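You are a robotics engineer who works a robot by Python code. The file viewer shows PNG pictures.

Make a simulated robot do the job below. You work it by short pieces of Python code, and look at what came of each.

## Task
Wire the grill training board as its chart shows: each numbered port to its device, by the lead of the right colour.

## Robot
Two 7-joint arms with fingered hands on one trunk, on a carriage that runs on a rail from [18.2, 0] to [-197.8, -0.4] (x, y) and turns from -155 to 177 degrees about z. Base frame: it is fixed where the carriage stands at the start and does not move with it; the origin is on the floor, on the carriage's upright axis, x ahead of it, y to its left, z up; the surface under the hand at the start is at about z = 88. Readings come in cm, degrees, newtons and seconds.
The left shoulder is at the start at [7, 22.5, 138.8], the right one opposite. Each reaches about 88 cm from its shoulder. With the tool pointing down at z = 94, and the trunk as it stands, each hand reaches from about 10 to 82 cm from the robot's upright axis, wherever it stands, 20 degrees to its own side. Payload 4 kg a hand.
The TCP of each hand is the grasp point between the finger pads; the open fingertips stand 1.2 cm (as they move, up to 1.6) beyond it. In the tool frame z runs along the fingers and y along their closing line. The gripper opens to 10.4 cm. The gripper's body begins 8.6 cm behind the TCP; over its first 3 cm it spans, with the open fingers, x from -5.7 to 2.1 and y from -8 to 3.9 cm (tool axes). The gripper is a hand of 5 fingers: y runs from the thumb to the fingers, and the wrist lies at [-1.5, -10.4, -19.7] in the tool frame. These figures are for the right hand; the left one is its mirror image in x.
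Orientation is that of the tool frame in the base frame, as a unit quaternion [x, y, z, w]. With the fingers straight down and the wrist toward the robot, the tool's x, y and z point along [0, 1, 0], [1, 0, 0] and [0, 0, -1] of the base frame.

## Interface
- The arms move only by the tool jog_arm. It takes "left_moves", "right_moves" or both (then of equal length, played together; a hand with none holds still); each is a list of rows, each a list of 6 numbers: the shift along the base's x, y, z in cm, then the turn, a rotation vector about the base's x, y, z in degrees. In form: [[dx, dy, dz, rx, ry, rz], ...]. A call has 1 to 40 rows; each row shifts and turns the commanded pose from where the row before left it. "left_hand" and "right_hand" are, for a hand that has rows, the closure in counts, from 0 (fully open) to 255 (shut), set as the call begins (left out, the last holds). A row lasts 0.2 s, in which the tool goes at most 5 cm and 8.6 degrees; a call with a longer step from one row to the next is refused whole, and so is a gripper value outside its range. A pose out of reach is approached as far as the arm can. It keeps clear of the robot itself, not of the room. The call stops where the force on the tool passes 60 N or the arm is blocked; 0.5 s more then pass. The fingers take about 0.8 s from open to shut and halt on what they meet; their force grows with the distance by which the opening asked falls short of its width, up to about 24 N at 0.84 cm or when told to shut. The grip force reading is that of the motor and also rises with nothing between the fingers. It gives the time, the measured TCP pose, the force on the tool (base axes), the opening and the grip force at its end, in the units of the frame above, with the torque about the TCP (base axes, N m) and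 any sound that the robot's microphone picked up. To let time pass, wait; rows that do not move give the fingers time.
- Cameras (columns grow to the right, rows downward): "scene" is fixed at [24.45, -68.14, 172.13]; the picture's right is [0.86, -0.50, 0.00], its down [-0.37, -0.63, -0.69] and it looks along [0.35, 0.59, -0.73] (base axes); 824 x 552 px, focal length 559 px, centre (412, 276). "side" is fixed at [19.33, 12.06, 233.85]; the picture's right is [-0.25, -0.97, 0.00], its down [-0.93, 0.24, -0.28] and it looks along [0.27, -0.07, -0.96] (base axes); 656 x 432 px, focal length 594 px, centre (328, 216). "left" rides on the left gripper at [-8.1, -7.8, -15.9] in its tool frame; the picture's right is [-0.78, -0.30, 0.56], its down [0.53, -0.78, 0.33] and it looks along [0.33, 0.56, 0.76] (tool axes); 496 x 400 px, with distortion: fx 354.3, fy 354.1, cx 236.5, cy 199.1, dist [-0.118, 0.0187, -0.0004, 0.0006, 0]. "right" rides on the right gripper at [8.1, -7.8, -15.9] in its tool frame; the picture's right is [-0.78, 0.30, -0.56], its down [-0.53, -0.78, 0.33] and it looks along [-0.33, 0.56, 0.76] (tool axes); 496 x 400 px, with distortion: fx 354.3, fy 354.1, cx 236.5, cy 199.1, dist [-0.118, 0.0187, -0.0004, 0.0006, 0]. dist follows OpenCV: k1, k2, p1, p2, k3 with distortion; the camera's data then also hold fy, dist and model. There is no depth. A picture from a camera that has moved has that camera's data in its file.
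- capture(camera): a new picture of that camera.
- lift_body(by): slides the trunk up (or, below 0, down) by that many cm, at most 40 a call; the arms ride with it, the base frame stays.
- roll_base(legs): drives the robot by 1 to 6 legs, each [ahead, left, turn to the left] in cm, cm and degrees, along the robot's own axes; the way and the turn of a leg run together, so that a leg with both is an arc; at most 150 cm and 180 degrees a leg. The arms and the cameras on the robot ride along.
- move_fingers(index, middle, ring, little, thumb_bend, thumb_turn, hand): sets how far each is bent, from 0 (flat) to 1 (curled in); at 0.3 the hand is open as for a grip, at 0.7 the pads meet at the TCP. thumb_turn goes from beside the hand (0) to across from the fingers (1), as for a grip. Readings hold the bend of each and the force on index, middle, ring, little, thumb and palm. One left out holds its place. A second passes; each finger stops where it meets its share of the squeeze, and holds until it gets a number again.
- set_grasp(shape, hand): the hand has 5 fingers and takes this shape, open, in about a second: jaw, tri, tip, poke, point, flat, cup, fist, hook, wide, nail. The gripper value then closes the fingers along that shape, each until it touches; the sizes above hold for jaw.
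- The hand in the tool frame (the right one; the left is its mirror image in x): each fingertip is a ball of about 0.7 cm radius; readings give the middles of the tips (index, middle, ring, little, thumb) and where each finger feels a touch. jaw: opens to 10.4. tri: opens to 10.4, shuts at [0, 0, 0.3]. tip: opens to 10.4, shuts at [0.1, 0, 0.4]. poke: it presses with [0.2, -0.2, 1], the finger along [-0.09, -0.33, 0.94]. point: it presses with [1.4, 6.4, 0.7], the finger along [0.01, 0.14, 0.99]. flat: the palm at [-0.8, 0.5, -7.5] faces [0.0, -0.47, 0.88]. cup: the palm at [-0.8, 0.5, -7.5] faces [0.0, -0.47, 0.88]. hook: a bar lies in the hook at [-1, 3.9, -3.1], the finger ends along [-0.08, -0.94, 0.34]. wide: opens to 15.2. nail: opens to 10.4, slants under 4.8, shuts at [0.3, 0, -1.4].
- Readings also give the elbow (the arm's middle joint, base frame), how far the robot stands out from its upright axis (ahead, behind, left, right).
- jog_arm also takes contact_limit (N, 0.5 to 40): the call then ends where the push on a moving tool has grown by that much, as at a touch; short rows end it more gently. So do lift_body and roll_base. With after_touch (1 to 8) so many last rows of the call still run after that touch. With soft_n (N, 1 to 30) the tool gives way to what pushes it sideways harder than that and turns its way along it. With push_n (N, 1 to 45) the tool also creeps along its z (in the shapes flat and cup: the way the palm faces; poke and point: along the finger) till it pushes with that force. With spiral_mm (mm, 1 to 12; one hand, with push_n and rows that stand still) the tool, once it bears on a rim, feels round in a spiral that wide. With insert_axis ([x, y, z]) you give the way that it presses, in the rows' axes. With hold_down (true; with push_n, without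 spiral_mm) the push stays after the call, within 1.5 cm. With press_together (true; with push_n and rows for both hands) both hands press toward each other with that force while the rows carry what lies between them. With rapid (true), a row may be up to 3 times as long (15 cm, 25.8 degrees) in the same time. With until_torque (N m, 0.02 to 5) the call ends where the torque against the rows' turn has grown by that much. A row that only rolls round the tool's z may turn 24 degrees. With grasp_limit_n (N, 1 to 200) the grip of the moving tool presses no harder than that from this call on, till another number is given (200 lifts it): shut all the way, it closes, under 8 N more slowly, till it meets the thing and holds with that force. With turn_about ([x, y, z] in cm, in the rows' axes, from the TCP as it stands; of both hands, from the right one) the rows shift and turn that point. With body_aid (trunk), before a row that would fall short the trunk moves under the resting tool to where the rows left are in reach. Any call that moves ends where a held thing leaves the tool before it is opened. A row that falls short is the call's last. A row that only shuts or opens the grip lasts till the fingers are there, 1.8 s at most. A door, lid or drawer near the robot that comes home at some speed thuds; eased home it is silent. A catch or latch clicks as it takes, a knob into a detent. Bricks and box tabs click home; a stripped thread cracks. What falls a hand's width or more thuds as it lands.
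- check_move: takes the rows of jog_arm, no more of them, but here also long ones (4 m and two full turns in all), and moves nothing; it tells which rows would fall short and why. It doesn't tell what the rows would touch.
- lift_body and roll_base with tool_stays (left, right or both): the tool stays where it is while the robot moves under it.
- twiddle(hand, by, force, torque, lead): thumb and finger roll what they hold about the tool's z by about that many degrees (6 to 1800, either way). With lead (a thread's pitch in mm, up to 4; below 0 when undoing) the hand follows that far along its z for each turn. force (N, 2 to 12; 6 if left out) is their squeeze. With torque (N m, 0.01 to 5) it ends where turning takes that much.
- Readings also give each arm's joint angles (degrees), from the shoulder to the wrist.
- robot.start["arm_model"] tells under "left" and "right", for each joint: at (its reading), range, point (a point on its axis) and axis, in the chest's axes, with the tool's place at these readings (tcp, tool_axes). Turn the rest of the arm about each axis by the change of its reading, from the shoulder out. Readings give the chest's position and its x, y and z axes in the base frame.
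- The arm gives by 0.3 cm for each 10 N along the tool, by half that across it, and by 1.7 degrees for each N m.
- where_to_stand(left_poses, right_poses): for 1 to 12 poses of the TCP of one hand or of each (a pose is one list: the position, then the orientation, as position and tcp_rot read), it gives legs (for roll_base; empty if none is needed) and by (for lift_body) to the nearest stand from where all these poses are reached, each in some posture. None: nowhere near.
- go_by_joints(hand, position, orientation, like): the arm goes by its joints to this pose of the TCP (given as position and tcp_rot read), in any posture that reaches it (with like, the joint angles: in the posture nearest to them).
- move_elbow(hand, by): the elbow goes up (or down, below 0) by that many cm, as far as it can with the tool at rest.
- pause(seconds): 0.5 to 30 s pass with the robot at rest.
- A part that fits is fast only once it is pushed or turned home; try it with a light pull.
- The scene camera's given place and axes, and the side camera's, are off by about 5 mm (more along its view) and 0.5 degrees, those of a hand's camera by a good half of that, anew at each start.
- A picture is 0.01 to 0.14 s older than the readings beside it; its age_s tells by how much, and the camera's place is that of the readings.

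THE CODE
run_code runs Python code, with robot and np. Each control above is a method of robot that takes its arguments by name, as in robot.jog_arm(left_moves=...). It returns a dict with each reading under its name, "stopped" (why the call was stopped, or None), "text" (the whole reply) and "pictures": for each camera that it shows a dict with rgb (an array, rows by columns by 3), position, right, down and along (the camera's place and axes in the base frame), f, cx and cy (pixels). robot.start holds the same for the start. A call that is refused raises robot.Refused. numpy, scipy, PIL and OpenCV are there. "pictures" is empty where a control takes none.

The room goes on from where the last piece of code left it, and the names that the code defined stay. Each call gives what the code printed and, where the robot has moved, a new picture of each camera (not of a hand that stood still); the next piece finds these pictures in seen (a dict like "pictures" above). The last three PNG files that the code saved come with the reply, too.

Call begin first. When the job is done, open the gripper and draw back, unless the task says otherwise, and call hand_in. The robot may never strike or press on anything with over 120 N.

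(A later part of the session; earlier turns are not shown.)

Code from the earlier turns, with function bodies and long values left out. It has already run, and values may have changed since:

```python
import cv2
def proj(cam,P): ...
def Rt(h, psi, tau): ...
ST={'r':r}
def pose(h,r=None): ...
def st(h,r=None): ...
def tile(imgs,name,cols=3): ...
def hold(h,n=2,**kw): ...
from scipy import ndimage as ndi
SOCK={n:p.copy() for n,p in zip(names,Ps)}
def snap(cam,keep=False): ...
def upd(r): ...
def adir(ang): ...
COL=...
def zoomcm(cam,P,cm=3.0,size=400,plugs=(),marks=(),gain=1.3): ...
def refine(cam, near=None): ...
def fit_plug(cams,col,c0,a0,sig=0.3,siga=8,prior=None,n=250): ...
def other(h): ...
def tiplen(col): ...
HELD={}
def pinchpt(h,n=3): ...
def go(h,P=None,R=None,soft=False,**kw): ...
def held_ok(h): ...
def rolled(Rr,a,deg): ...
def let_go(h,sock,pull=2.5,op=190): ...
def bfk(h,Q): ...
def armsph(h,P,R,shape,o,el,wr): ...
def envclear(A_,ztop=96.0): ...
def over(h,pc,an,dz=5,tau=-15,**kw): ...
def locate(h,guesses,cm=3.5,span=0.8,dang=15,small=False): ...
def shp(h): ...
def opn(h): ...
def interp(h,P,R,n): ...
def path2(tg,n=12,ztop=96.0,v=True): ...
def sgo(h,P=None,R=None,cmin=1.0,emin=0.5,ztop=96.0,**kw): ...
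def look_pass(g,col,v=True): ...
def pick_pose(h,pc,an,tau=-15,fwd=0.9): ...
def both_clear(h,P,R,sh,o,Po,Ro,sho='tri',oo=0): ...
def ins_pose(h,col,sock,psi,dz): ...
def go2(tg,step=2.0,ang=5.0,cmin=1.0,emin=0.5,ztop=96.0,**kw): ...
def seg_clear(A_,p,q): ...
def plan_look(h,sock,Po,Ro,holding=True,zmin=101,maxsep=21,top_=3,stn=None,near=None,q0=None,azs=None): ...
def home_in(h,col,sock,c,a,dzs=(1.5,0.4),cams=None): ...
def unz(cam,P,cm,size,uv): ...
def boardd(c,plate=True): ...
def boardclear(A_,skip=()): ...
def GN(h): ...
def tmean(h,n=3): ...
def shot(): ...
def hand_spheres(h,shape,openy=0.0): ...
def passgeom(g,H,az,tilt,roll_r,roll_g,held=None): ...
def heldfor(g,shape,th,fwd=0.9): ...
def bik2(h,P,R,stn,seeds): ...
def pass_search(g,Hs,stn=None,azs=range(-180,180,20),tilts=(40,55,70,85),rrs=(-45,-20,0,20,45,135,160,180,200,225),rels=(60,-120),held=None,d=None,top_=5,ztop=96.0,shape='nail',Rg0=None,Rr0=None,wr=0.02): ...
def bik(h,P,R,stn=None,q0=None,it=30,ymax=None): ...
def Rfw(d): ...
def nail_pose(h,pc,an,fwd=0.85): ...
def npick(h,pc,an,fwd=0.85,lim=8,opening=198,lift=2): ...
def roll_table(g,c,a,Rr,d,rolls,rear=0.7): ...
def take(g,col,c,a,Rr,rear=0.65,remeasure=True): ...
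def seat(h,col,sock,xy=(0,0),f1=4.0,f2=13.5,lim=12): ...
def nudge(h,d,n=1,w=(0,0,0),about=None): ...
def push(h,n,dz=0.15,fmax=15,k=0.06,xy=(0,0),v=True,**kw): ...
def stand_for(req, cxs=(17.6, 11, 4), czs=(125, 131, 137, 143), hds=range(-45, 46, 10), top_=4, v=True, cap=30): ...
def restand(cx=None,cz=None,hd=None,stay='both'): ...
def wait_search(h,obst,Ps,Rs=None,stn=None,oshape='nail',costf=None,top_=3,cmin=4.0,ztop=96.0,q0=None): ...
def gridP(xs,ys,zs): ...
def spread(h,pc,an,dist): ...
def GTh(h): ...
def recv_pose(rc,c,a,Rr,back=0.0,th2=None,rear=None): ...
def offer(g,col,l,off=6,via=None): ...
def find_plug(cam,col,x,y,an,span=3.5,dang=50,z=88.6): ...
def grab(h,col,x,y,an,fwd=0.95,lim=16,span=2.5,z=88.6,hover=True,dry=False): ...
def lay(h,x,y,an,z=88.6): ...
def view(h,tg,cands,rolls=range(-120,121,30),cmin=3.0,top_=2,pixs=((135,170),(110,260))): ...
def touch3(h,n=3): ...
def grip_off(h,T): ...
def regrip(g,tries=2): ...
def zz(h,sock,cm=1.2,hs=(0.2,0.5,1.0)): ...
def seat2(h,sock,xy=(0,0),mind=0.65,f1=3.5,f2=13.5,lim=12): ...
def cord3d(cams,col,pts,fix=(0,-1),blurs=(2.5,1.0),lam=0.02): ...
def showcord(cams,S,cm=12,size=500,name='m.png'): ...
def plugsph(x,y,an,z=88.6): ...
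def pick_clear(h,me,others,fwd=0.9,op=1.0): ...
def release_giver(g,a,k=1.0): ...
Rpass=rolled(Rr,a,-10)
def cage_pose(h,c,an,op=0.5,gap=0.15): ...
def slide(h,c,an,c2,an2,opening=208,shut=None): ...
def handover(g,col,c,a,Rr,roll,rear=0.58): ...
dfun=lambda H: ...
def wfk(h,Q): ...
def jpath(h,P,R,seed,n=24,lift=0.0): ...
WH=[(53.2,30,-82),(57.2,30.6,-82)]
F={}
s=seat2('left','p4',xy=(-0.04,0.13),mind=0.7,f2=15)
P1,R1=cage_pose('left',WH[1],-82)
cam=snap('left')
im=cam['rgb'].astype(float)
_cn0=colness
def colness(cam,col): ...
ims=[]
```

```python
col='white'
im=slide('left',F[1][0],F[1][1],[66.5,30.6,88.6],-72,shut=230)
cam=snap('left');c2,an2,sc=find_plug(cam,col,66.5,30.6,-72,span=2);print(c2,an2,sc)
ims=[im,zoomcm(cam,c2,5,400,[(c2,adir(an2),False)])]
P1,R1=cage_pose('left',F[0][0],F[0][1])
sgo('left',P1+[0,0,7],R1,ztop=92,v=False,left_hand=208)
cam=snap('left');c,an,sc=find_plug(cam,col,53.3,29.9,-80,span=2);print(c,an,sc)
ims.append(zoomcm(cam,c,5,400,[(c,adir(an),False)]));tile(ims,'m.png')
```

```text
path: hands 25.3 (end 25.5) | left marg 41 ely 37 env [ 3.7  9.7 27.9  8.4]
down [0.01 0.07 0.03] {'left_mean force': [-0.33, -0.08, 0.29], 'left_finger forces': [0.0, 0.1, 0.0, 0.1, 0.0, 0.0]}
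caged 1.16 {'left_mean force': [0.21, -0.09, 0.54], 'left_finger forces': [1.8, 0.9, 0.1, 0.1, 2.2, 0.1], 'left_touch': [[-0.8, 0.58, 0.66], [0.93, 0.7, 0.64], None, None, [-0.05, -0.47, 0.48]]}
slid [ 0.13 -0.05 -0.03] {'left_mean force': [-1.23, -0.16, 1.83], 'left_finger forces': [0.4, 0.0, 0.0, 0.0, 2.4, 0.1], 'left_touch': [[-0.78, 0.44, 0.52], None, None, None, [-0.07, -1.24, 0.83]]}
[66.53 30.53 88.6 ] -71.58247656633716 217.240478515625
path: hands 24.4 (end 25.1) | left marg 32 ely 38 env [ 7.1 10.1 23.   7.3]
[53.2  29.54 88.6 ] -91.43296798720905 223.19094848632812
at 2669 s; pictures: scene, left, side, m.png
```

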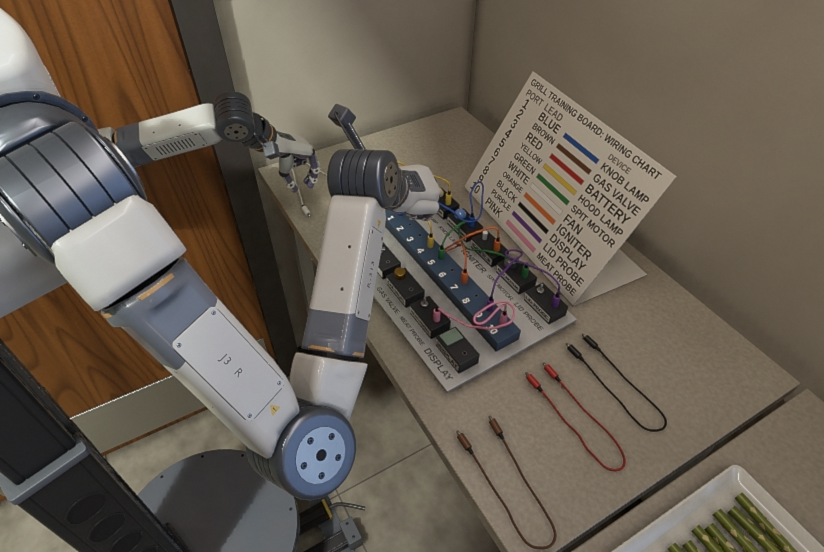

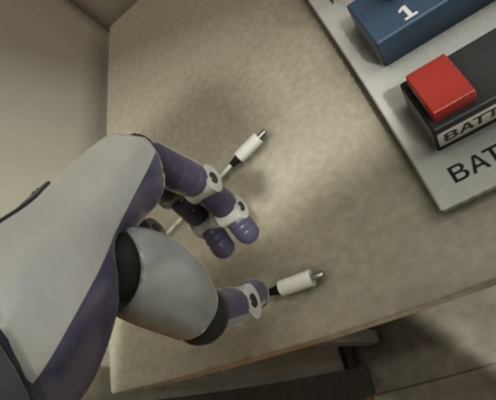

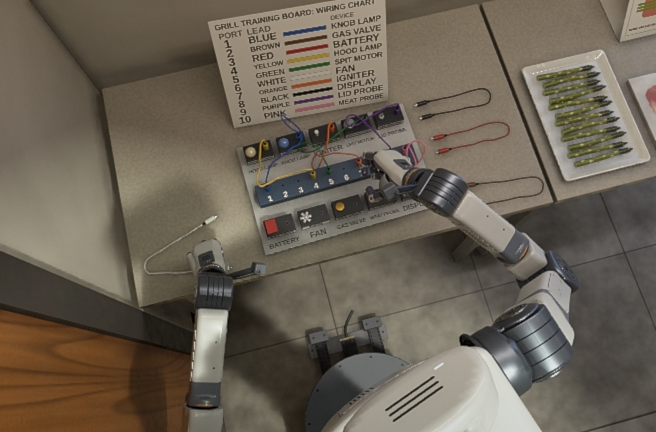

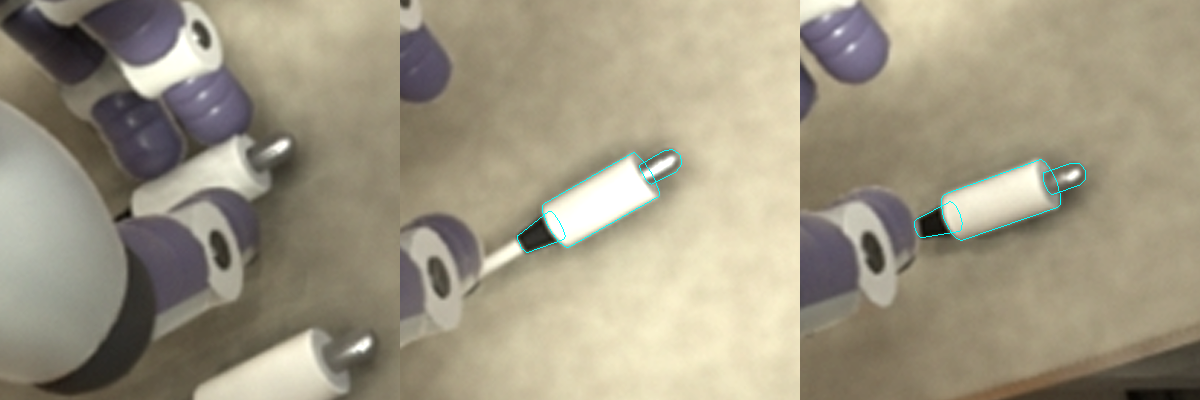

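```python
im=slide('left',c,an,[58.5,29.0,88.6],-85,shut=230)
cam=snap('left');c,an,sc=find_plug(cam,col,58.5,29,-85,span=2);print(c,an,sc)
tile([im,zoomcm(cam,c,5,400,[(c,adir(an),False)])],'m.png')
go2({'left':([64,33,106],None),'right':([60,3,115],None)},ztop=98)
restand(cx=5,cz=139,hd=27)
go2({'left':([66,39,108],Rpass),'right':([58,8,113],None)},ztop=98)
restand(cx=5,cz=136,hd=33)
```

```text
path: hands 25.1 (end 27.2) | left marg 44 ely 38 env [ 3.7  8.6 31.   7.2]
down [-0.09  0.11 -0.04] {'left_mean force': [-0.01, -0.07, 2.82], 'left_finger forces': [0.4, 0.1, 0.1, 0.0, 1.9, 0.1], 'left_touch': [[-0.58, 1.75, 1.18], None, None, None, [-0.39, -2.1, 1.17]]}
caged 1.35 {'left_mean force': [-0.1, -0.05, 1.29], 'left_finger forces': [4.1, 3.9, 0.0, 0.0, 7.5, 0.0], 'left_touch': [[-0.83, 0.68, 0.39], [0.97, 0.73, 0.42], None, None, [-0.12, -0.44, 0.39]]}
slid [-0.07 -0.02 -0.03] {'left_mean force': [-0.19, 0.52, 2.65], 'left_finger forces': [1.3, 0.2, 0.1, 0.0, 1.5, 0.1], 'left_touch': [[-0.72, 0.65, 0.56], None, None, None, [-0.15, -0.51, 0.49]]}
[58.49 29.11 88.6 ] -85.89698620587552 235.43446350097656
path: hands 19.3 (end 19.3) | left marg 40 ely 38 env [ 7.2  9.4 28.7  7.3] | right marg 13 ely -31 env [26.6 16.6 34.7 51.7]
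left p [ 63.94  32.92 105.65] z [ 0.    0.01 -1.  ] y [1.   0.09 0.  ] F [-0.5, -0.6, -0.6] w 1.88 gf 0.0 q [38.9, 18.6, -32.1, 84.4, 23.5, -73.7, 17.8] elb [23.04, 39.11, 116.41] stop: None
right p [ 59.94   3.02 115.16] z [ 0.    0.5  -0.87] y [ 1. -0.  0.] F [0.0, 1.0, -0.3] w 2.3 gf 0.0 q [20.5, 24.2, -20.2, 123.6, 22.2, -85.8, 61.1] elb [33.98, -28.68, 112.49] stop: None
stand [  4.9 139.3  27.1] elbows [22.92, 36.83, 117.2] [36.16, -29.3, 111.34]
path: hands 19.2 (end 25.5) | left marg 29 ely 38 env [17.  14.5 29.4  2.5] | right marg 12 ely -29 env [23.5 15.7 34.8 43.4]
left p [ 65.96  38.97 107.69] z [ 0.35 -0.38 -0.86] y [0.93 0.27 0.25] F [0.8, -0.3, -0.1] w 1.91 gf 0.0 q [40.9, 14.1, -26.8, 71.8, 46.0, -49.0, 11.3] elb [18.3, 40.31, 115.27] stop: None
right p [ 57.98   8.   112.94] z [ 0.    0.5  -0.87] y [ 1. -0.  0.] F [-0.3, 0.1, -0.7] w 2.3 gf 0.0 q [13.2, 26.2, -16.0, 131.0, 15.9, -89.0, 67.8] elb [35.97, -25.75, 109.61] stop: None
stand [  5.  136.1  33.1] elbows [19.82, 35.57, 112.95] [38.67, -25.45, 107.53]
at 2698 s; pictures: scene, right, left, side, m.png
```

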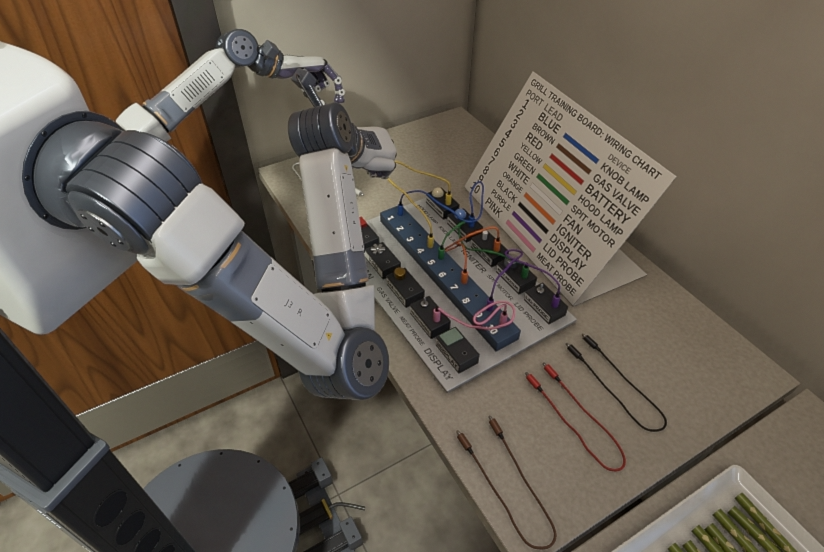

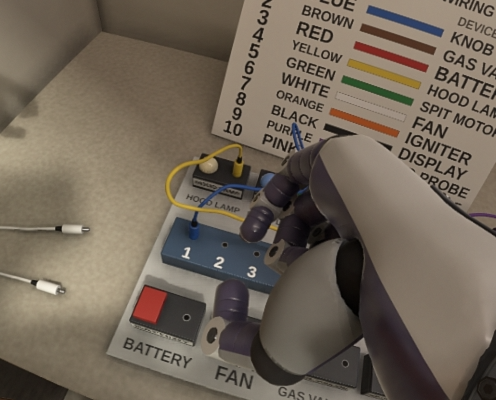

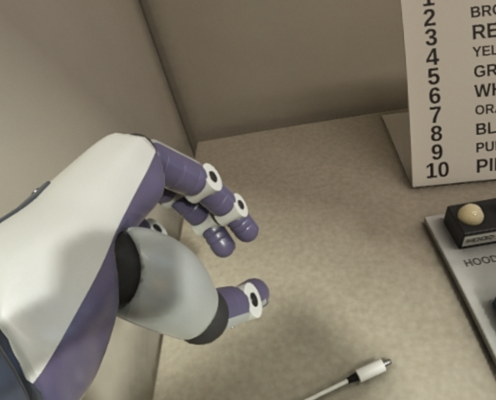

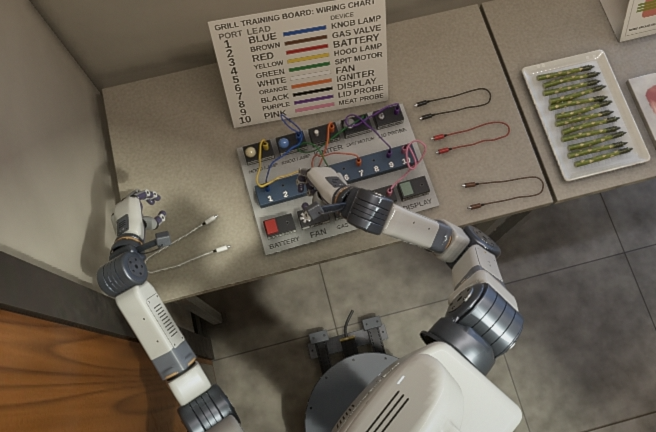

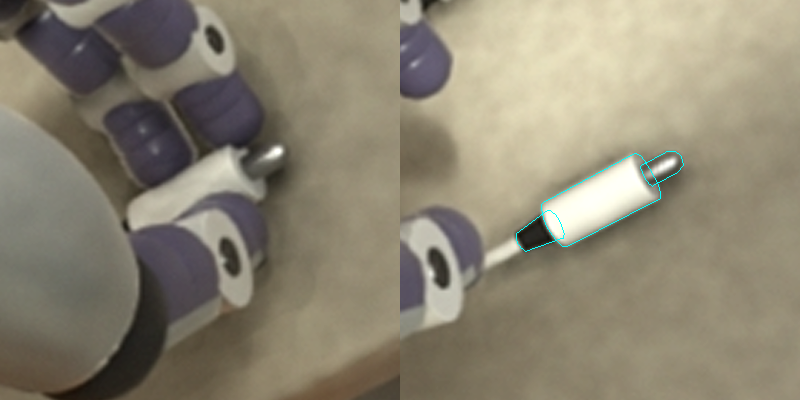

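```python
Pn,Rn_=nail_pose('right',c,an)
go2({'left':([66,39,108],Rpass),'right':([58,20,105],Rn_)})
c,an=grab('right',col,c[0],c[1],an,fwd=0.85,dry=True)
```

```text
path: hands 4.9 (end 4.9) | left marg 23 ely 38 env [18.3 21.6 32.3  2.4] | right marg 7 ely -12 env [13.5  9.8 31.7 22.6]
left p [ 65.93  39.08 108.08] z [ 0.35 -0.37 -0.86] y [0.93 0.27 0.26] F [0.1, 1.0, -0.6] w 1.91 gf 0.1 q [47.3, 7.9, -31.0, 67.6, 46.2, -50.9, 11.0] elb [18.4, 39.91, 114.54] stop: None
right p [ 57.94  20.21 104.84] z [-0. -0. -1.] y [ 1.    0.07 -0.  ] F [0.4, 0.9, 0.1] w 2.3 gf 0.1 q [34.8, 14.8, -40.9, 106.7, -0.8, -109.2, 64.3] elb [44.11, -10.09, 109.4] stop: None
path: hands 4.6 (end 7.1) | right marg 6 ely -6 env [ 6.5  5.9 26.7 15.6]
plug [58.43 29.08 88.6 ] -86.0 240 [('plate', 4.27), ('bat_f', 4.95)]
NOT PICKED
at 2702 s; pictures: scene, right, side, m.png
```

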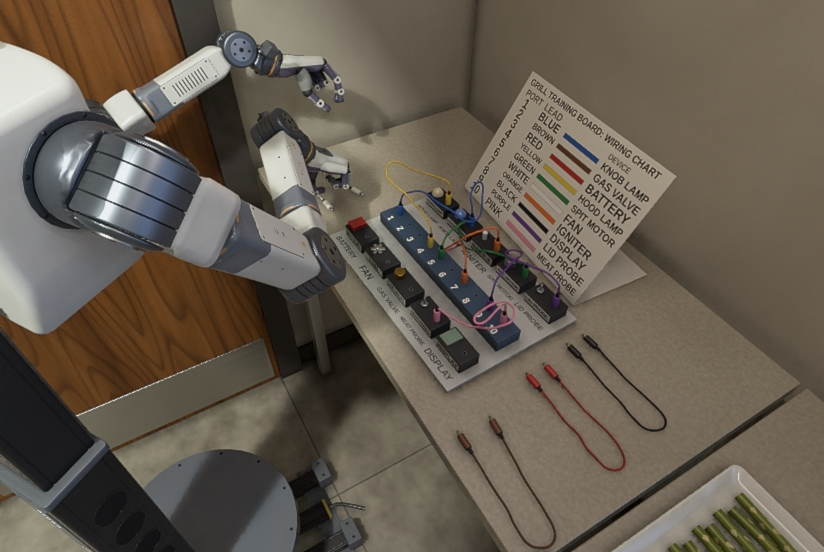

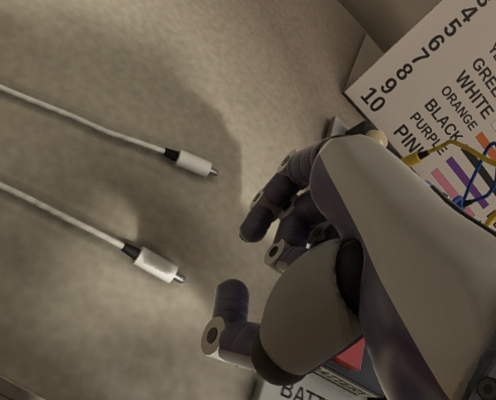

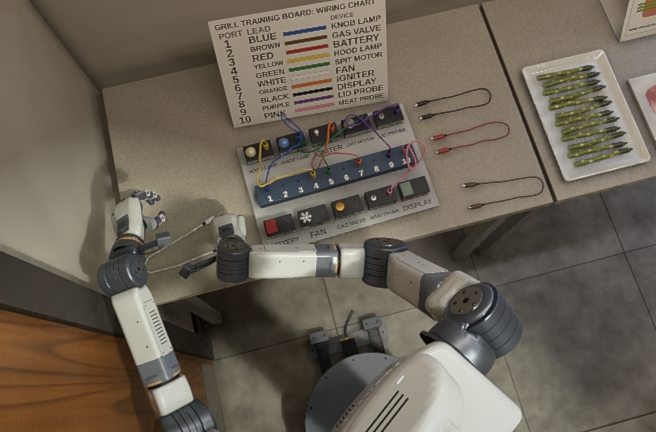

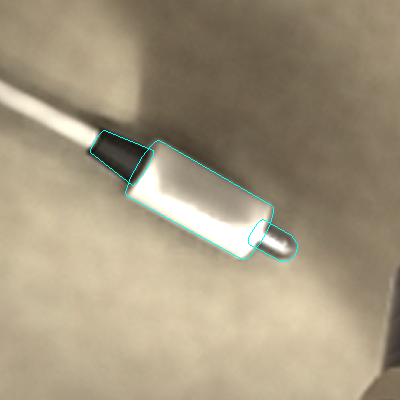

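```python
c,an=grab('right',col,c[0],c[1],an,fwd=0.85,hover=False)
```

```text
plug [58.43 29.08 88.6 ] -85.8 237 [('plate', 4.27), ('bat_f', 4.96)]
low [0.34 0.05 0.39] {'right_mean force': [0.07, -0.16, 0.26], 'right_finger forces': [0.0, 0.0, 0.0, 0.0, 0.0, 0.0]}
down [ 0.19 -0.   -0.04] {'right_mean force': [0.08, -0.09, 0.7], 'right_finger forces': [2.8, 0.1, 0.1, 0.1, 1.6, 0.0], 'right_touch': [[0.59, 1.47, -0.62], None, None, None, [0.22, -1.93, -0.7]]}
shut [ 0.15 -0.02  0.  ] 0.9 4.8 {'right_mean force': [0.82, -0.01, 3.03], 'right_finger forces': [7.0, 0.1, 0.0, 0.0, 4.5, 0.0], 'right_touch': [[0.56, 0.62, -1.1], None, None, None, [0.28, -0.96, -1.46]]}
lifted 0.36 16.2 {'right_mean force': [0.05, -0.06, 0.09], 'right_finger forces': [16.4, 0.1, 0.0, 0.1, 16.0, 0.0], 'right_touch': [[0.33, 0.3, -1.24], None, None, None, [0.3, -0.97, -1.41]]} (array([ 1.15, -0.18, -1.33]), array([-1.,  0.,  0.]))
at 2711 s; pictures: scene, right, side, m.png
```

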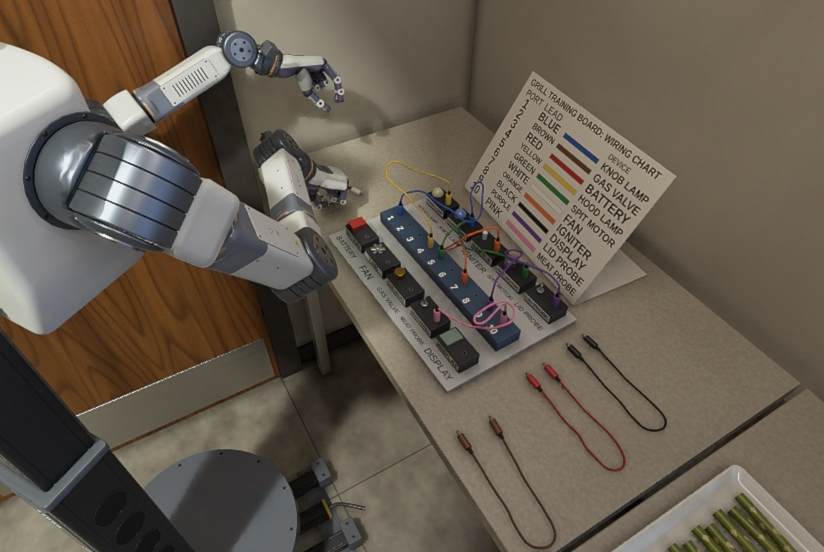

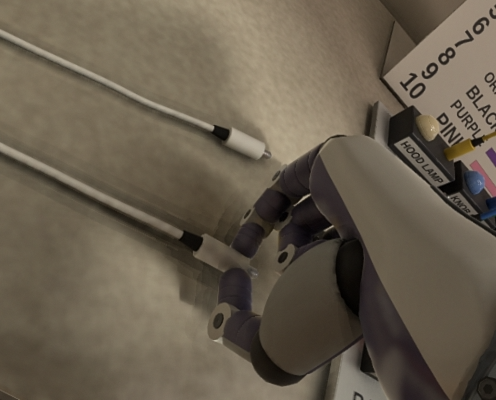

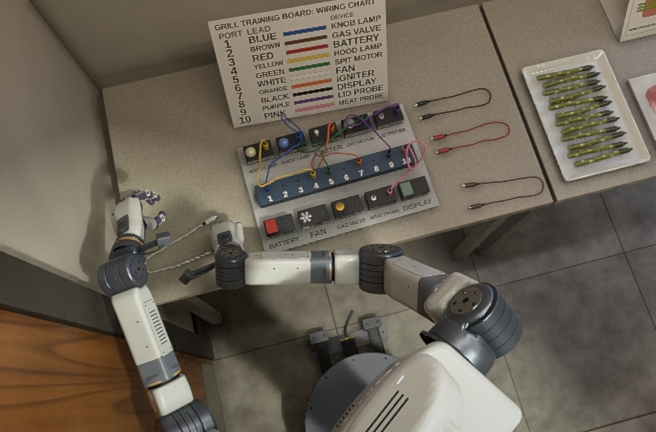

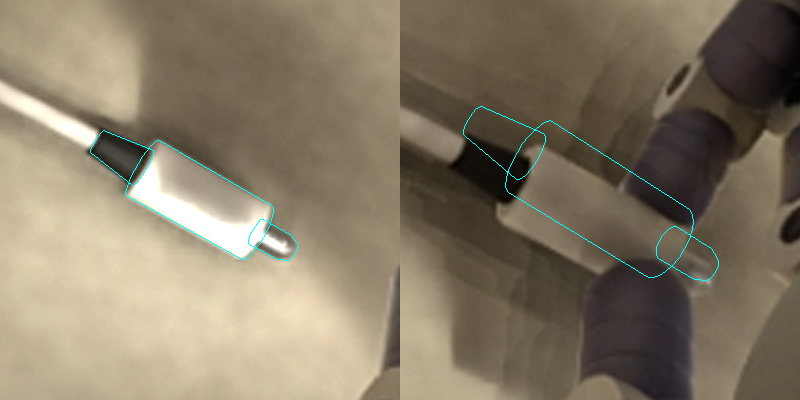

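```python
def colness(cam,col):
    if col!='white': return _cn0(cam,col)
    f=ndi.gaussian_filter(cam['rgb'].astype(np.float32),(0.6,0.6,0))+3;s_=f.sum(2);r,g,b=[f[...,k]/s_ for k in range(3)]
    nm=cam.get('name');w=r-b;u=(r+b)/2-g
    box={'right':np.s_[190:230,370:410],'left':np.s_[200:240,60:100]}.get(nm)
    w0,u0=(np.median(w[box]),np.median(u[box])) if box else (0.035,-0.005)
    L=np.log(s_);pur=np.clip((u-u0-0.01)/0.015,0,1);warm=np.clip((w-w0-0.008)/0.03,0,1);cold=np.clip((w0-w-0.025)/0.03,0,1)
    return np.clip((L-4.5)/1.6,0,1)*(1-pur)*(1-0.85*warm)*(1-cold)
HELD['right']=(np.array([1.2,-0.5,-1.2]),np.array([-1.,0,0]))
l=(np.array([59,30,95.5]),-62,50,30,157)
g0=snap('right')
c,a,Rr=offer('right',col,l,via=np.zeros(3))
gm=lambda cam,col:cv2.cvtColor((colness(cam,col)*255).astype(np.uint8),cv2.COLOR_GRAY2RGB)
tile([gm(g0,col),gm(snap('right'),col),gm(snap('left'),col)],'k.png')
```

```text
path: hands 6.5 (end 6.5) | right marg 25 ely -5 env [ 1.3  4.4 24.8 14.4]
path: hands 6.4 (end 9.8) | right marg 25 ely -5 env [ 4.9  4.8 21.7 14.5]
right p [59.14 29.87 93.76] z [-0.62  0.35 -0.7 ] y [ 0.7   0.65 -0.29] F [0.6, -0.3, -0.1] w 0.38 gf 15.9 q [35.0, 12.9, -27.5, 65.7, 57.0, -64.3, 22.5] elb [43.93, -9.41, 109.76] stop: None
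right gf 16.3 touch [[0.42, 0.24, -1.2], None, None, None, [0.31, -0.88, -1.41]]
path: hands 8.9 (end 9.0) | left marg 28 ely 38 env [16.4 17.8 32.4  2.5]
path: hands 4.4 (end 4.4) | left marg 36 ely 38 env [11.2 13.4 34.   5.6]
left p [ 56.1   32.9  101.02] z [ 0.4  -0.36 -0.85] y [0.92 0.12 0.38] F [-0.4, -0.2, 0.7] w 2.73 gf 0.1 q [25.0, 14.3, -29.7, 90.2, 46.6, -44.6, 1.1] elb [7.66, 37.4, 106.94] stop: None
meas tip [59.89 28.35 94.19] axis [ 0.44 -0.67 -0.6 ]  [[9.399999618530273, 6.199999809265137, 3.0999999046325684], [15.300000190734863, 0.6000000238418579, 2.700000047683716]] nref [0, 1] tool [ 1.15 -0.56 -1.15] [-1.    0.04 -0.08] gf 15.7
c [58.9  29.86 95.53] cord [-0.55  0.8   0.26] 2.67 angle to rear 21
-20 clr 0.20 cord -8 137 marg 28 | -10 clr 0.15 cord -14 138 marg 30 | 0 clr 0.06 cord -19 139 marg 33 | 10 clr -0.04 cord -24 140 marg 37 | 20 clr -0.13 cord -29 142 marg 39 |
at 2724 s; pictures: scene, right, left, side, m.png, k.png
```

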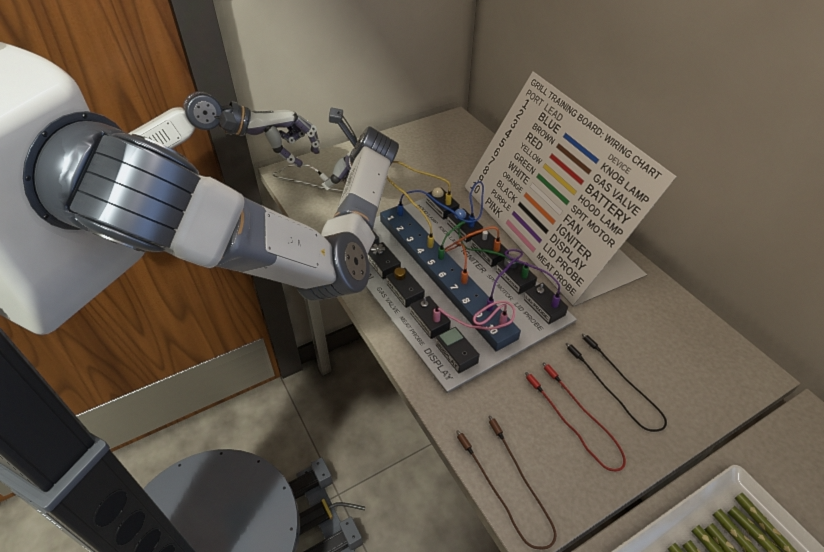

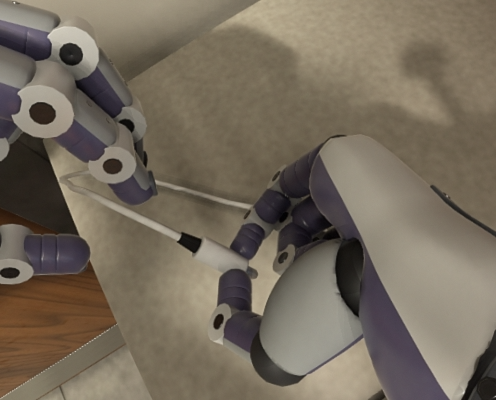

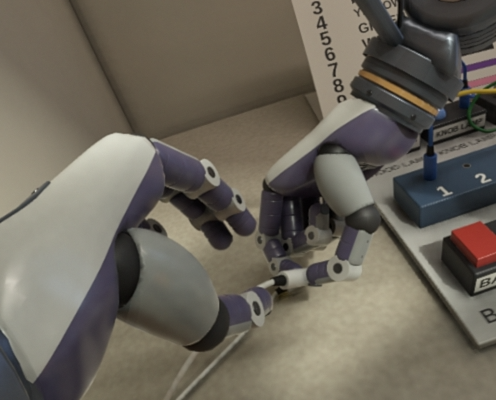

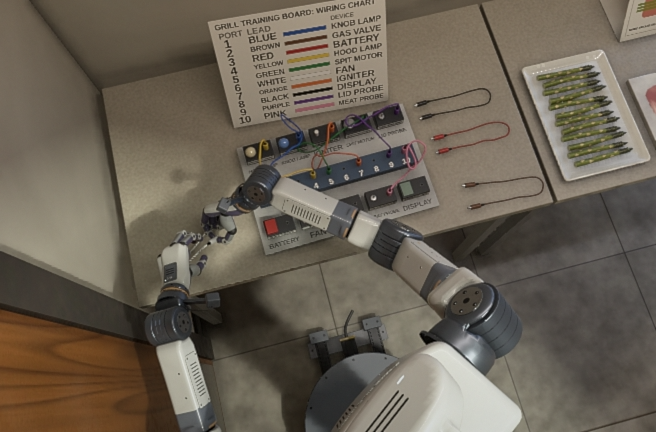

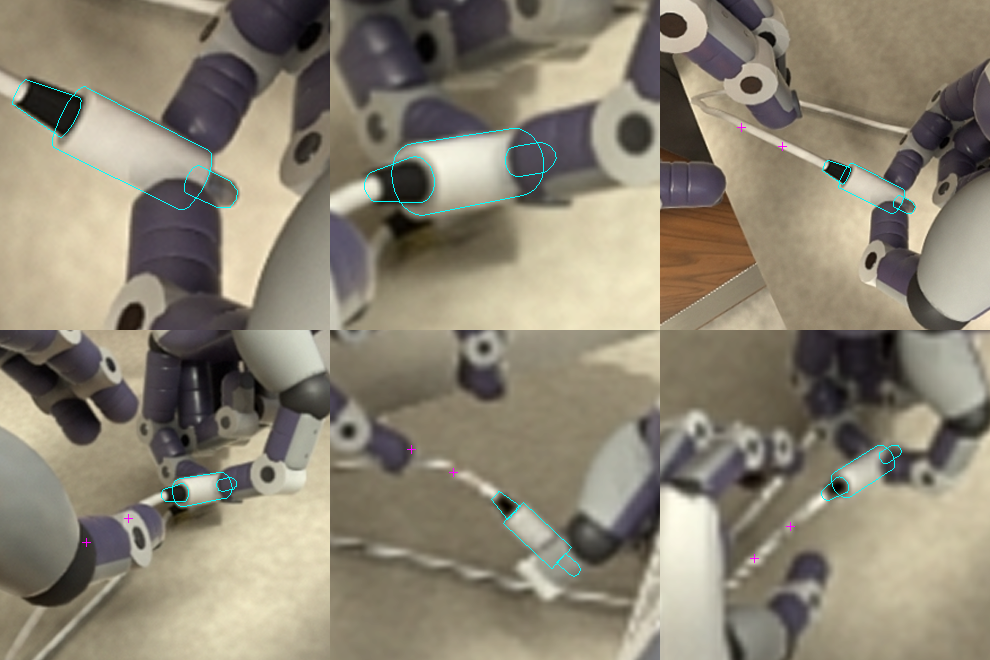

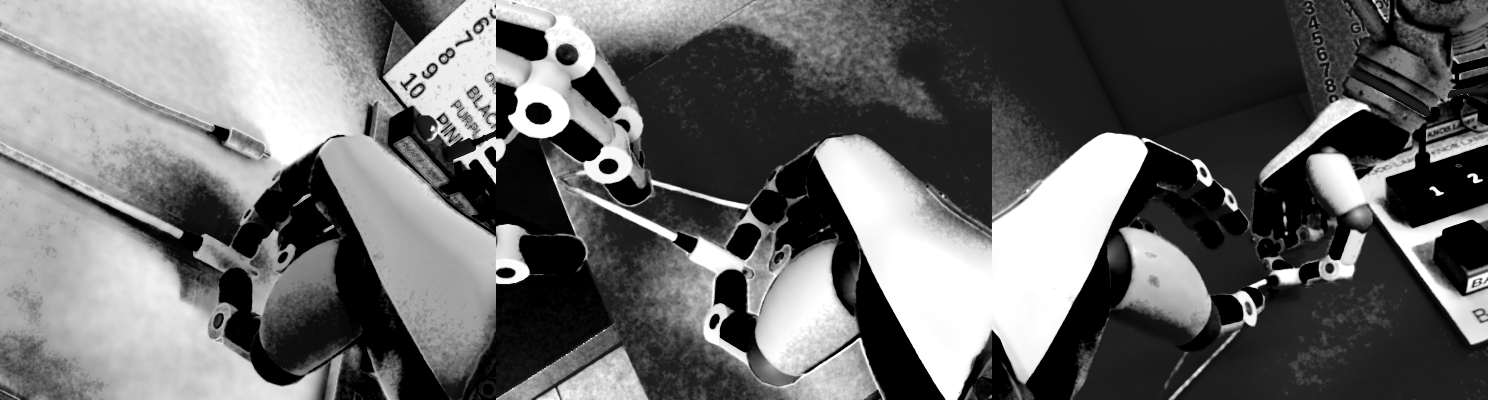

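```python
ok,c,a=handover('right',col,c,a,Rr,-14)
```

```text
path: hands 4.2 (end 4.2) | left marg 33 ely 38 env [10.6 13.8 33.2  7.2]
meas tip [59.91 28.29 94.45] axis [ 0.43 -0.64 -0.63]  [[8.399999618530273, 6.300000190734863, 3.0], [13.5, 0.5, 2.700000047683716]] nref [0, 0] tool [ 1.27 -0.72 -1.44] [-1.    0.06 -0.05] gf 15.5
moved [ 0.04 -0.11  0.33]
clr 0.17
closed [0.0, 3.8, 0.0, 0.1, 4.8, 0.0] [None, [0.83, 0.55, 0.43], None, None, [-0.06, -0.54, 0.39]] giver [18.6, 0.1, 0.1, 0.0, 17.1, 0.0] [[0.33, 0.26, -1.14], None, None, None, [0.21, -0.96, -1.37]]
False False
at 2735 s; pictures: scene, left, side, m.png
```

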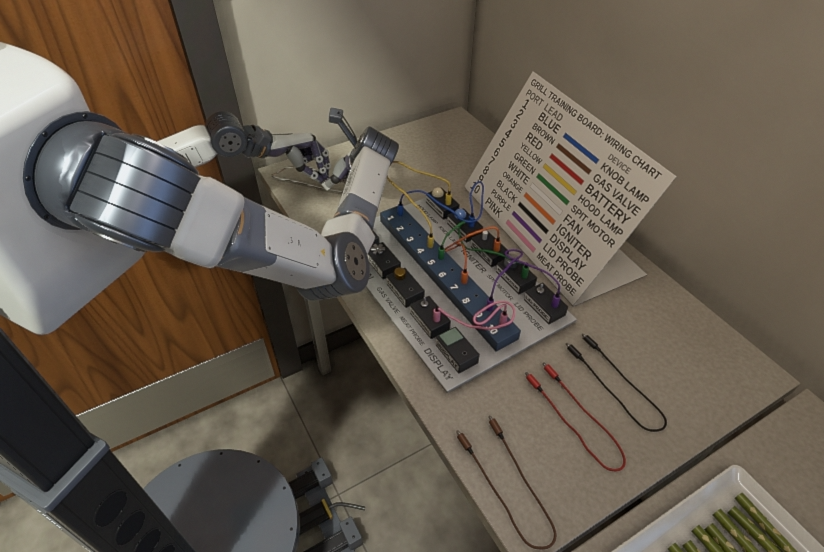

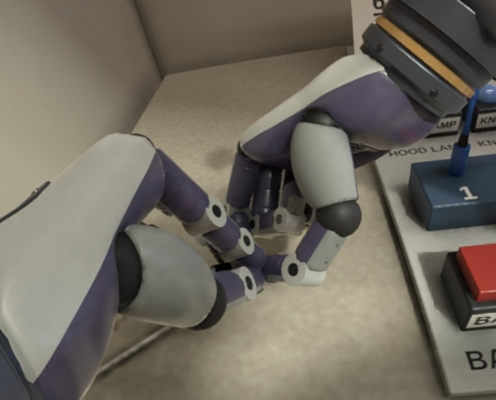

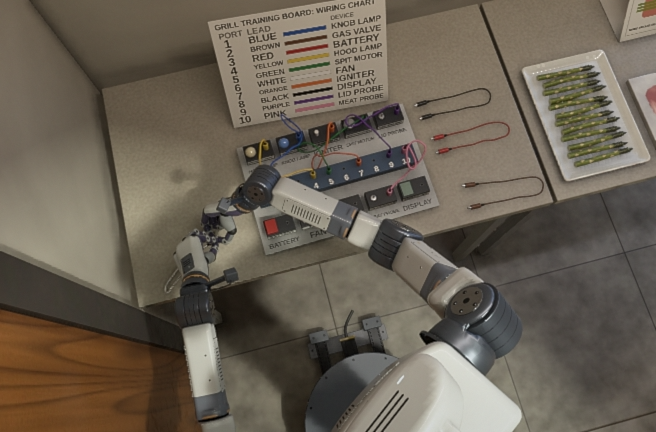

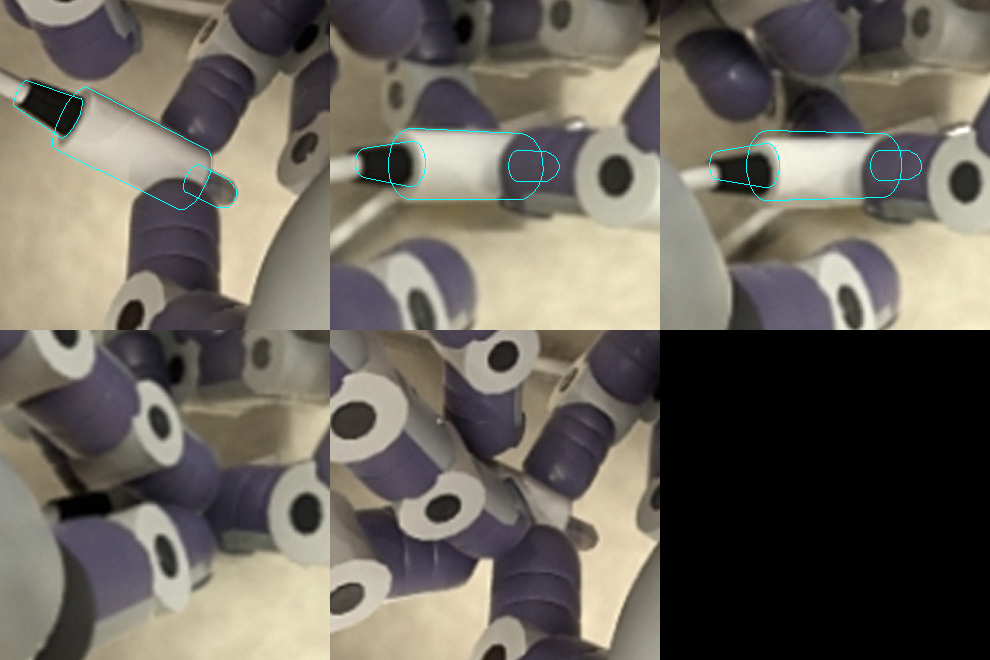

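```python
hold('left',5,left_hand=183)
p,R=pose('left');go('left',p-2.5*R[:,2],None,step=0.8,v=False)
held_ok('right')
HELD['right']=(np.array([1.2,-0.52,-1.17]),np.array([-1.,0.04,-0.07]));HELD['right'][1][:]/=np.linalg.norm(HELD['right'][1])
pg,Rg_=pose('right');c=pg+Rg_@HELD['right'][0];a=Rg_@HELD['right'][1];print(c,a)
tile([zoomcm(snap(n),c,3,400,[(c,a,False)]) for n in('right','left')],'m.png')
```

```text
right gf 16.7 touch [[0.25, 0.22, -1.08], None, None, None, [0.15, -0.94, -1.32]]
[58.92 29.91 95.56] [ 0.43 -0.67 -0.61]
at 2742 s; pictures: scene, left, side, m.png
```

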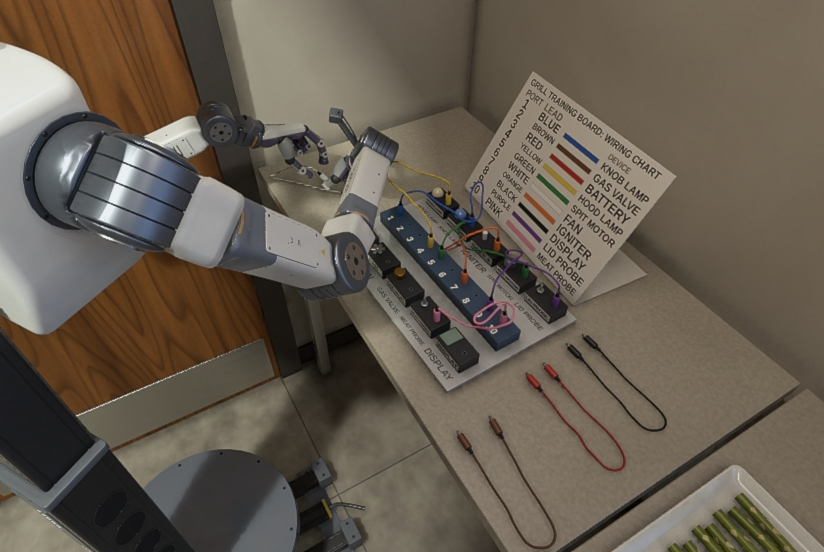

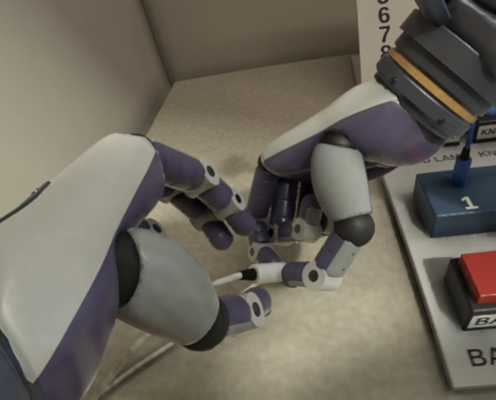

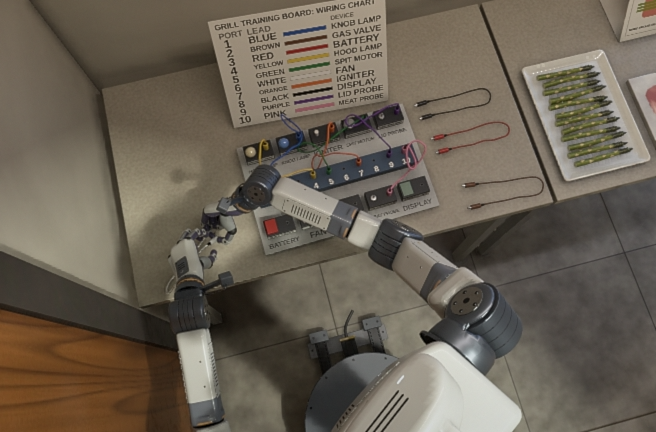

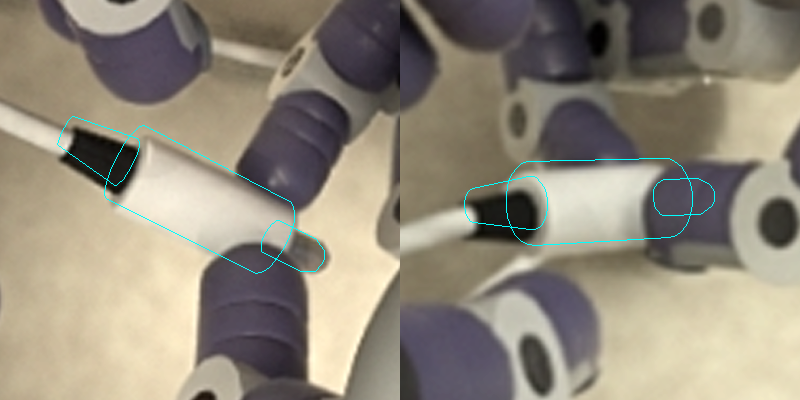

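```python
PS=[0.15]
def measure(h,col,cams=None,sock=None,v=True,sig=0.25,siga=5):
    T=pinchpt(h,3);p,Rn=pose(h);pm=p+Rn@T.mean(0)
    cams=cams or [h,other(h)]
    cs=[refine(snap(n)) if n in('left','right') else snap(n) for n in cams]
    gc,ga=HELD[h];c0=p+Rn@gc;a0=Rn@ga
    ps=0.08 if shp(h)=='nail' else PS[0]
    prior=lambda c,a: 0.5*(np.linalg.norm(np.cross(pm-c,a))/ps)**2
    c,a,sc=fit_plug(cs,col,c0,a0,sig=sig,siga=siga,prior=prior)
    HELD[h]=(Rn.T@(c-p),Rn.T@a);tip=c+a*tiplen(col)
    if v: print('meas tip',tip,'axis',a,'' if sock is None else ('off',tip-SOCK[sock]),np.round(np.array(sc,float),1).tolist(),'nref',[c_.get('nref') for c_ in cs],'tool',*HELD[h],'pinch',T.mean(0).round(2),'gf',ST['r'][h+'_grip_force'])
    small=col in('purple','pink')
    ims=[zoomcm(k,c+a*0.7,3,330,[(c,a,small)],[SOCK[sock]] if sock else [],gain=2.0 if col in('black','brown') else 1.3) for k in cs]
    return c,a,tip,ims
c,a,tip,ims=measure('right',col,['right','left','scene'],sig=0.15,siga=3);tile(ims,'k.png')
ok,c,a,ims=take('right',col,c,a,rolled(Rr,a,-14),rear=0.58,remeasure=False);ok2=ok and regrip('right');print(ok,ok2);tile(ims,'m.png')
```

```text
meas tip [59.91 28.37 94.15] axis [ 0.46 -0.65 -0.6 ]  [[9.0, 6.5, 3.3], [15.3, 0.5, 3.0], [20.8, 3.6, 2.9]] nref [0, 0, None] tool [ 1.12 -0.58 -1.11] [-0.99  0.07 -0.09] pinch [ 0.18 -0.34 -1.16] gf 15.9
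clr 0.14
closed [2.7, 5.2, 0.0, 0.1, 5.7, 0.0] [[-0.48, 0.48, 0.59], [0.57, 0.66, 0.42], None, None, [0.1, -0.48, 0.48]] giver [18.0, 0.0, 0.1, 0.0, 17.3, 0.0] [[0.16, 0.16, -1.08], None, None, None, [0.23, -0.91, -1.26]]
touch [[-0.5, 0.45, 0.57], [0.57, 0.65, 0.43], [0.09, -0.53, 0.48]] centre [0.29 0.13] mid-index 0.20
touch [[-0.69, 0.51, 0.63], [0.53, 0.5, 0.17], [-0.01, -0.53, 0.28]] centre [0.07 0.1 ] mid-index -0.01
True True
at 2759 s; pictures: scene, left, side, k.png, m.png
```

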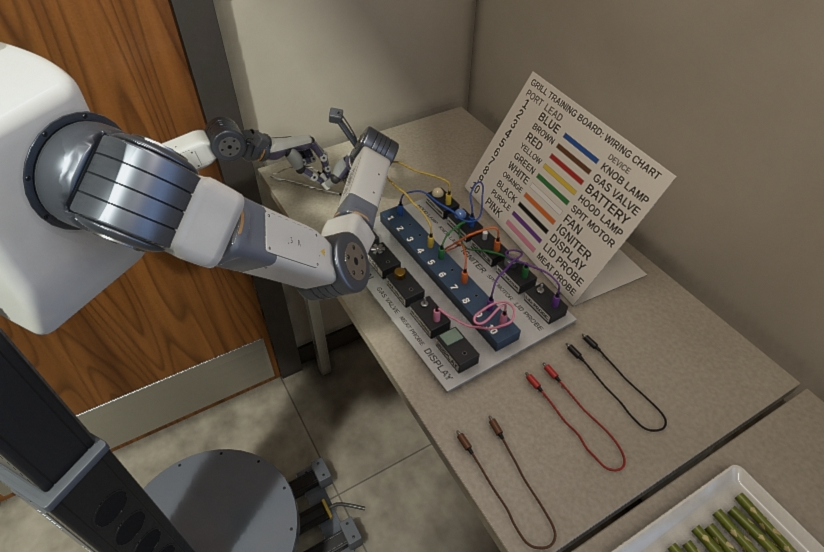

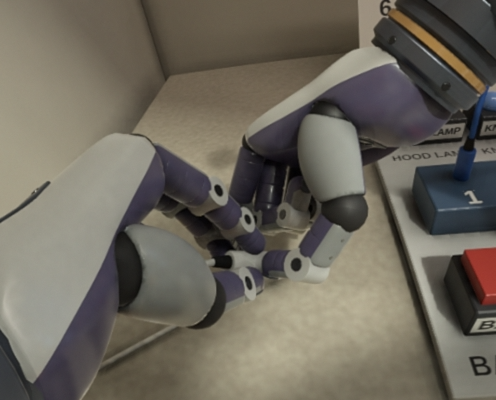

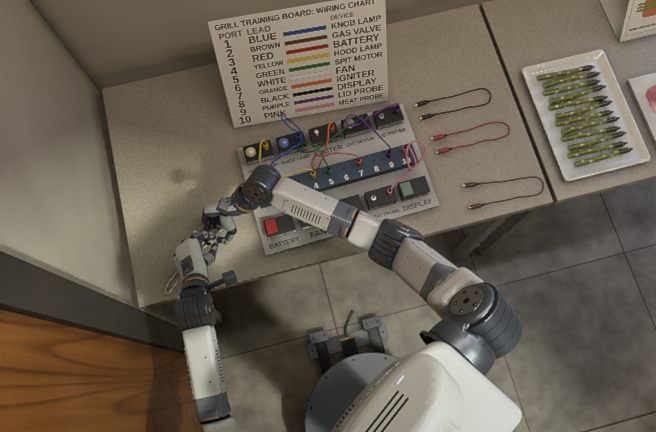

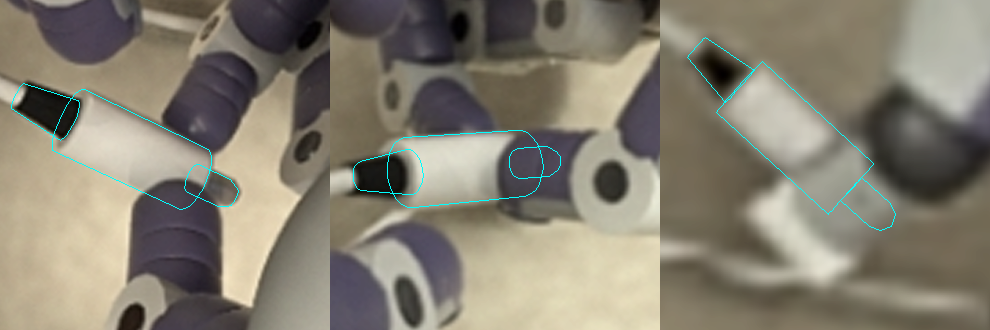

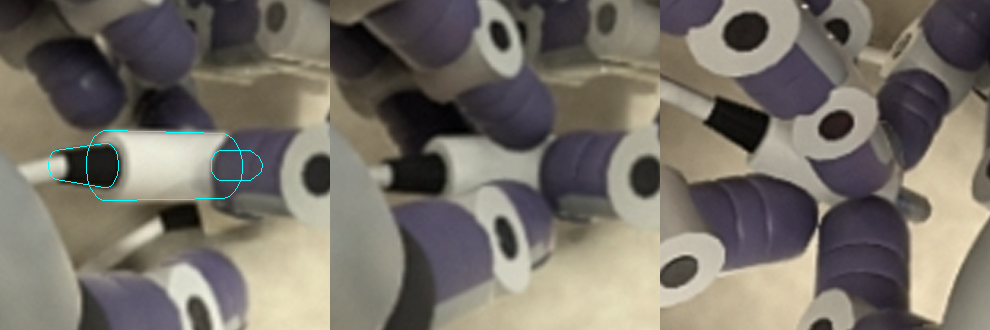

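```python
release_giver('right',a);c,a,tip,ims=measure('left',col,['left','right'])
Pn2,Rn2=nail_pose('right',[67,30,88.6],-70)
sgo('right',[61,19,108],None,v=False,ztop=94)
go2({'left':([66,38.5,108],Rpass),'right':([61,17,107],Rn2)})
held_ok('left');print(ST['r']['left_finger forces'])
_cw=colness
def colness(cam,col):
    if col=='white' and WMODE[0]=='table':
        f=ndi.gaussian_filter(cam['rgb'].astype(np.float32),(0.5,0.5,0))+6;s_=f.sum(2);r,g,b=[f[...,k]/s_ for k in range(3)]
        L=np.log(s_);w=r-b;L0=cv2.medianBlur(np.clip(L*36,0,255).astype(np.uint8),41)/36.;w0=cv2.medianBlur(np.clip(w*600+100,0,255).astype(np.uint8),41)/600.-1/6
        pur=np.clip((((r+b)/2-g)-0.008)/0.02,0,1)
        return np.clip((L-L0)/0.7+(w0-w)/0.05,0,1)*(1-pur)*np.clip((L-L0+0.5)/0.4,0,1)
    return _cw(cam,col)
WMODE=['table']
cam=snap('right');c2,an2,sc=find_plug(cam,col,67,30.5,-70,span=4);print(c2,an2,sc)
tile(ims+[zoomcm(cam,c2,5,400,[(c2,adir(an2),False)]),gm(cam,col)],'m.png',2)
```

```text
[('table', 4.04), ('p1_p', 4.69), ('p1_p', 4.67)] [4.0, 4.9, 6.8]
released 6.1 [3.6, 3.7, 0.0, 0.1, 7.4, 0.0] [[-0.51, 0.56, 0.59], [0.55, 0.59, 0.31], None, None, [0.07, -0.52, 0.3]]
held 6.2 [3.8, 3.8, 0.0, 0.0, 7.4, 0.0] [[-0.63, 0.51, 0.6], [0.54, 0.57, 0.25], None, None, [0.05, -0.55, 0.33]]
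meas tip [59.8  28.54 94.14] axis [ 0.44 -0.65 -0.62]  [[10.0, 6.4, 2.4], [5.5, 6.2, 1.0]] nref [0, 0] tool [-0.28 -0.01  0.62] [-0.35 -0.03  0.94] pinch [-0.06  0.06  0.31] gf 5.3
path: hands 6.1 (end 12.8) | right marg 36 ely -11 env [ 6.8  2.5 17.4 28.1]
path: hands 8.9 (end 9.0) | left marg 29 ely 39 env [ 6.6 10.2 29.5  3. ] | right marg 20 ely -18 env [17.3 11.  26.2 31.8]
left p [ 66.05  38.45 108.16] z [ 0.34 -0.37 -0.86] y [0.93 0.27 0.25] F [-1.0, 0.0, -0.4] w 0.04 gf 4.8 q [47.7, 8.2, -32.3, 68.0, 46.2, -51.1, 12.3] elb [18.46, 40.0, 114.46] stop: None
right p [ 61.09  16.96 107.02] z [ 0.  0. -1.] y [0.94 0.34 0.  ] F [-0.5, 0.6, -0.8] w 2.4 gf 0.0 q [39.1, 29.4, -41.9, 111.6, 17.8, -98.5, 56.4] elb [48.42, -16.61, 113.65] stop: None
left gf 4.1 touch [[-0.63, 0.53, 0.66], [0.51, 0.5, 0.26], None, None, [0.0, -0.56, 0.41]]
[4.2, 3.9, 0.0, 0.0, 6.1, 0.0]
[67.35 30.86 88.6 ] -69.77770111995889 218.57276916503906
at 2774 s; pictures: scene, right, left, side, m.png
```

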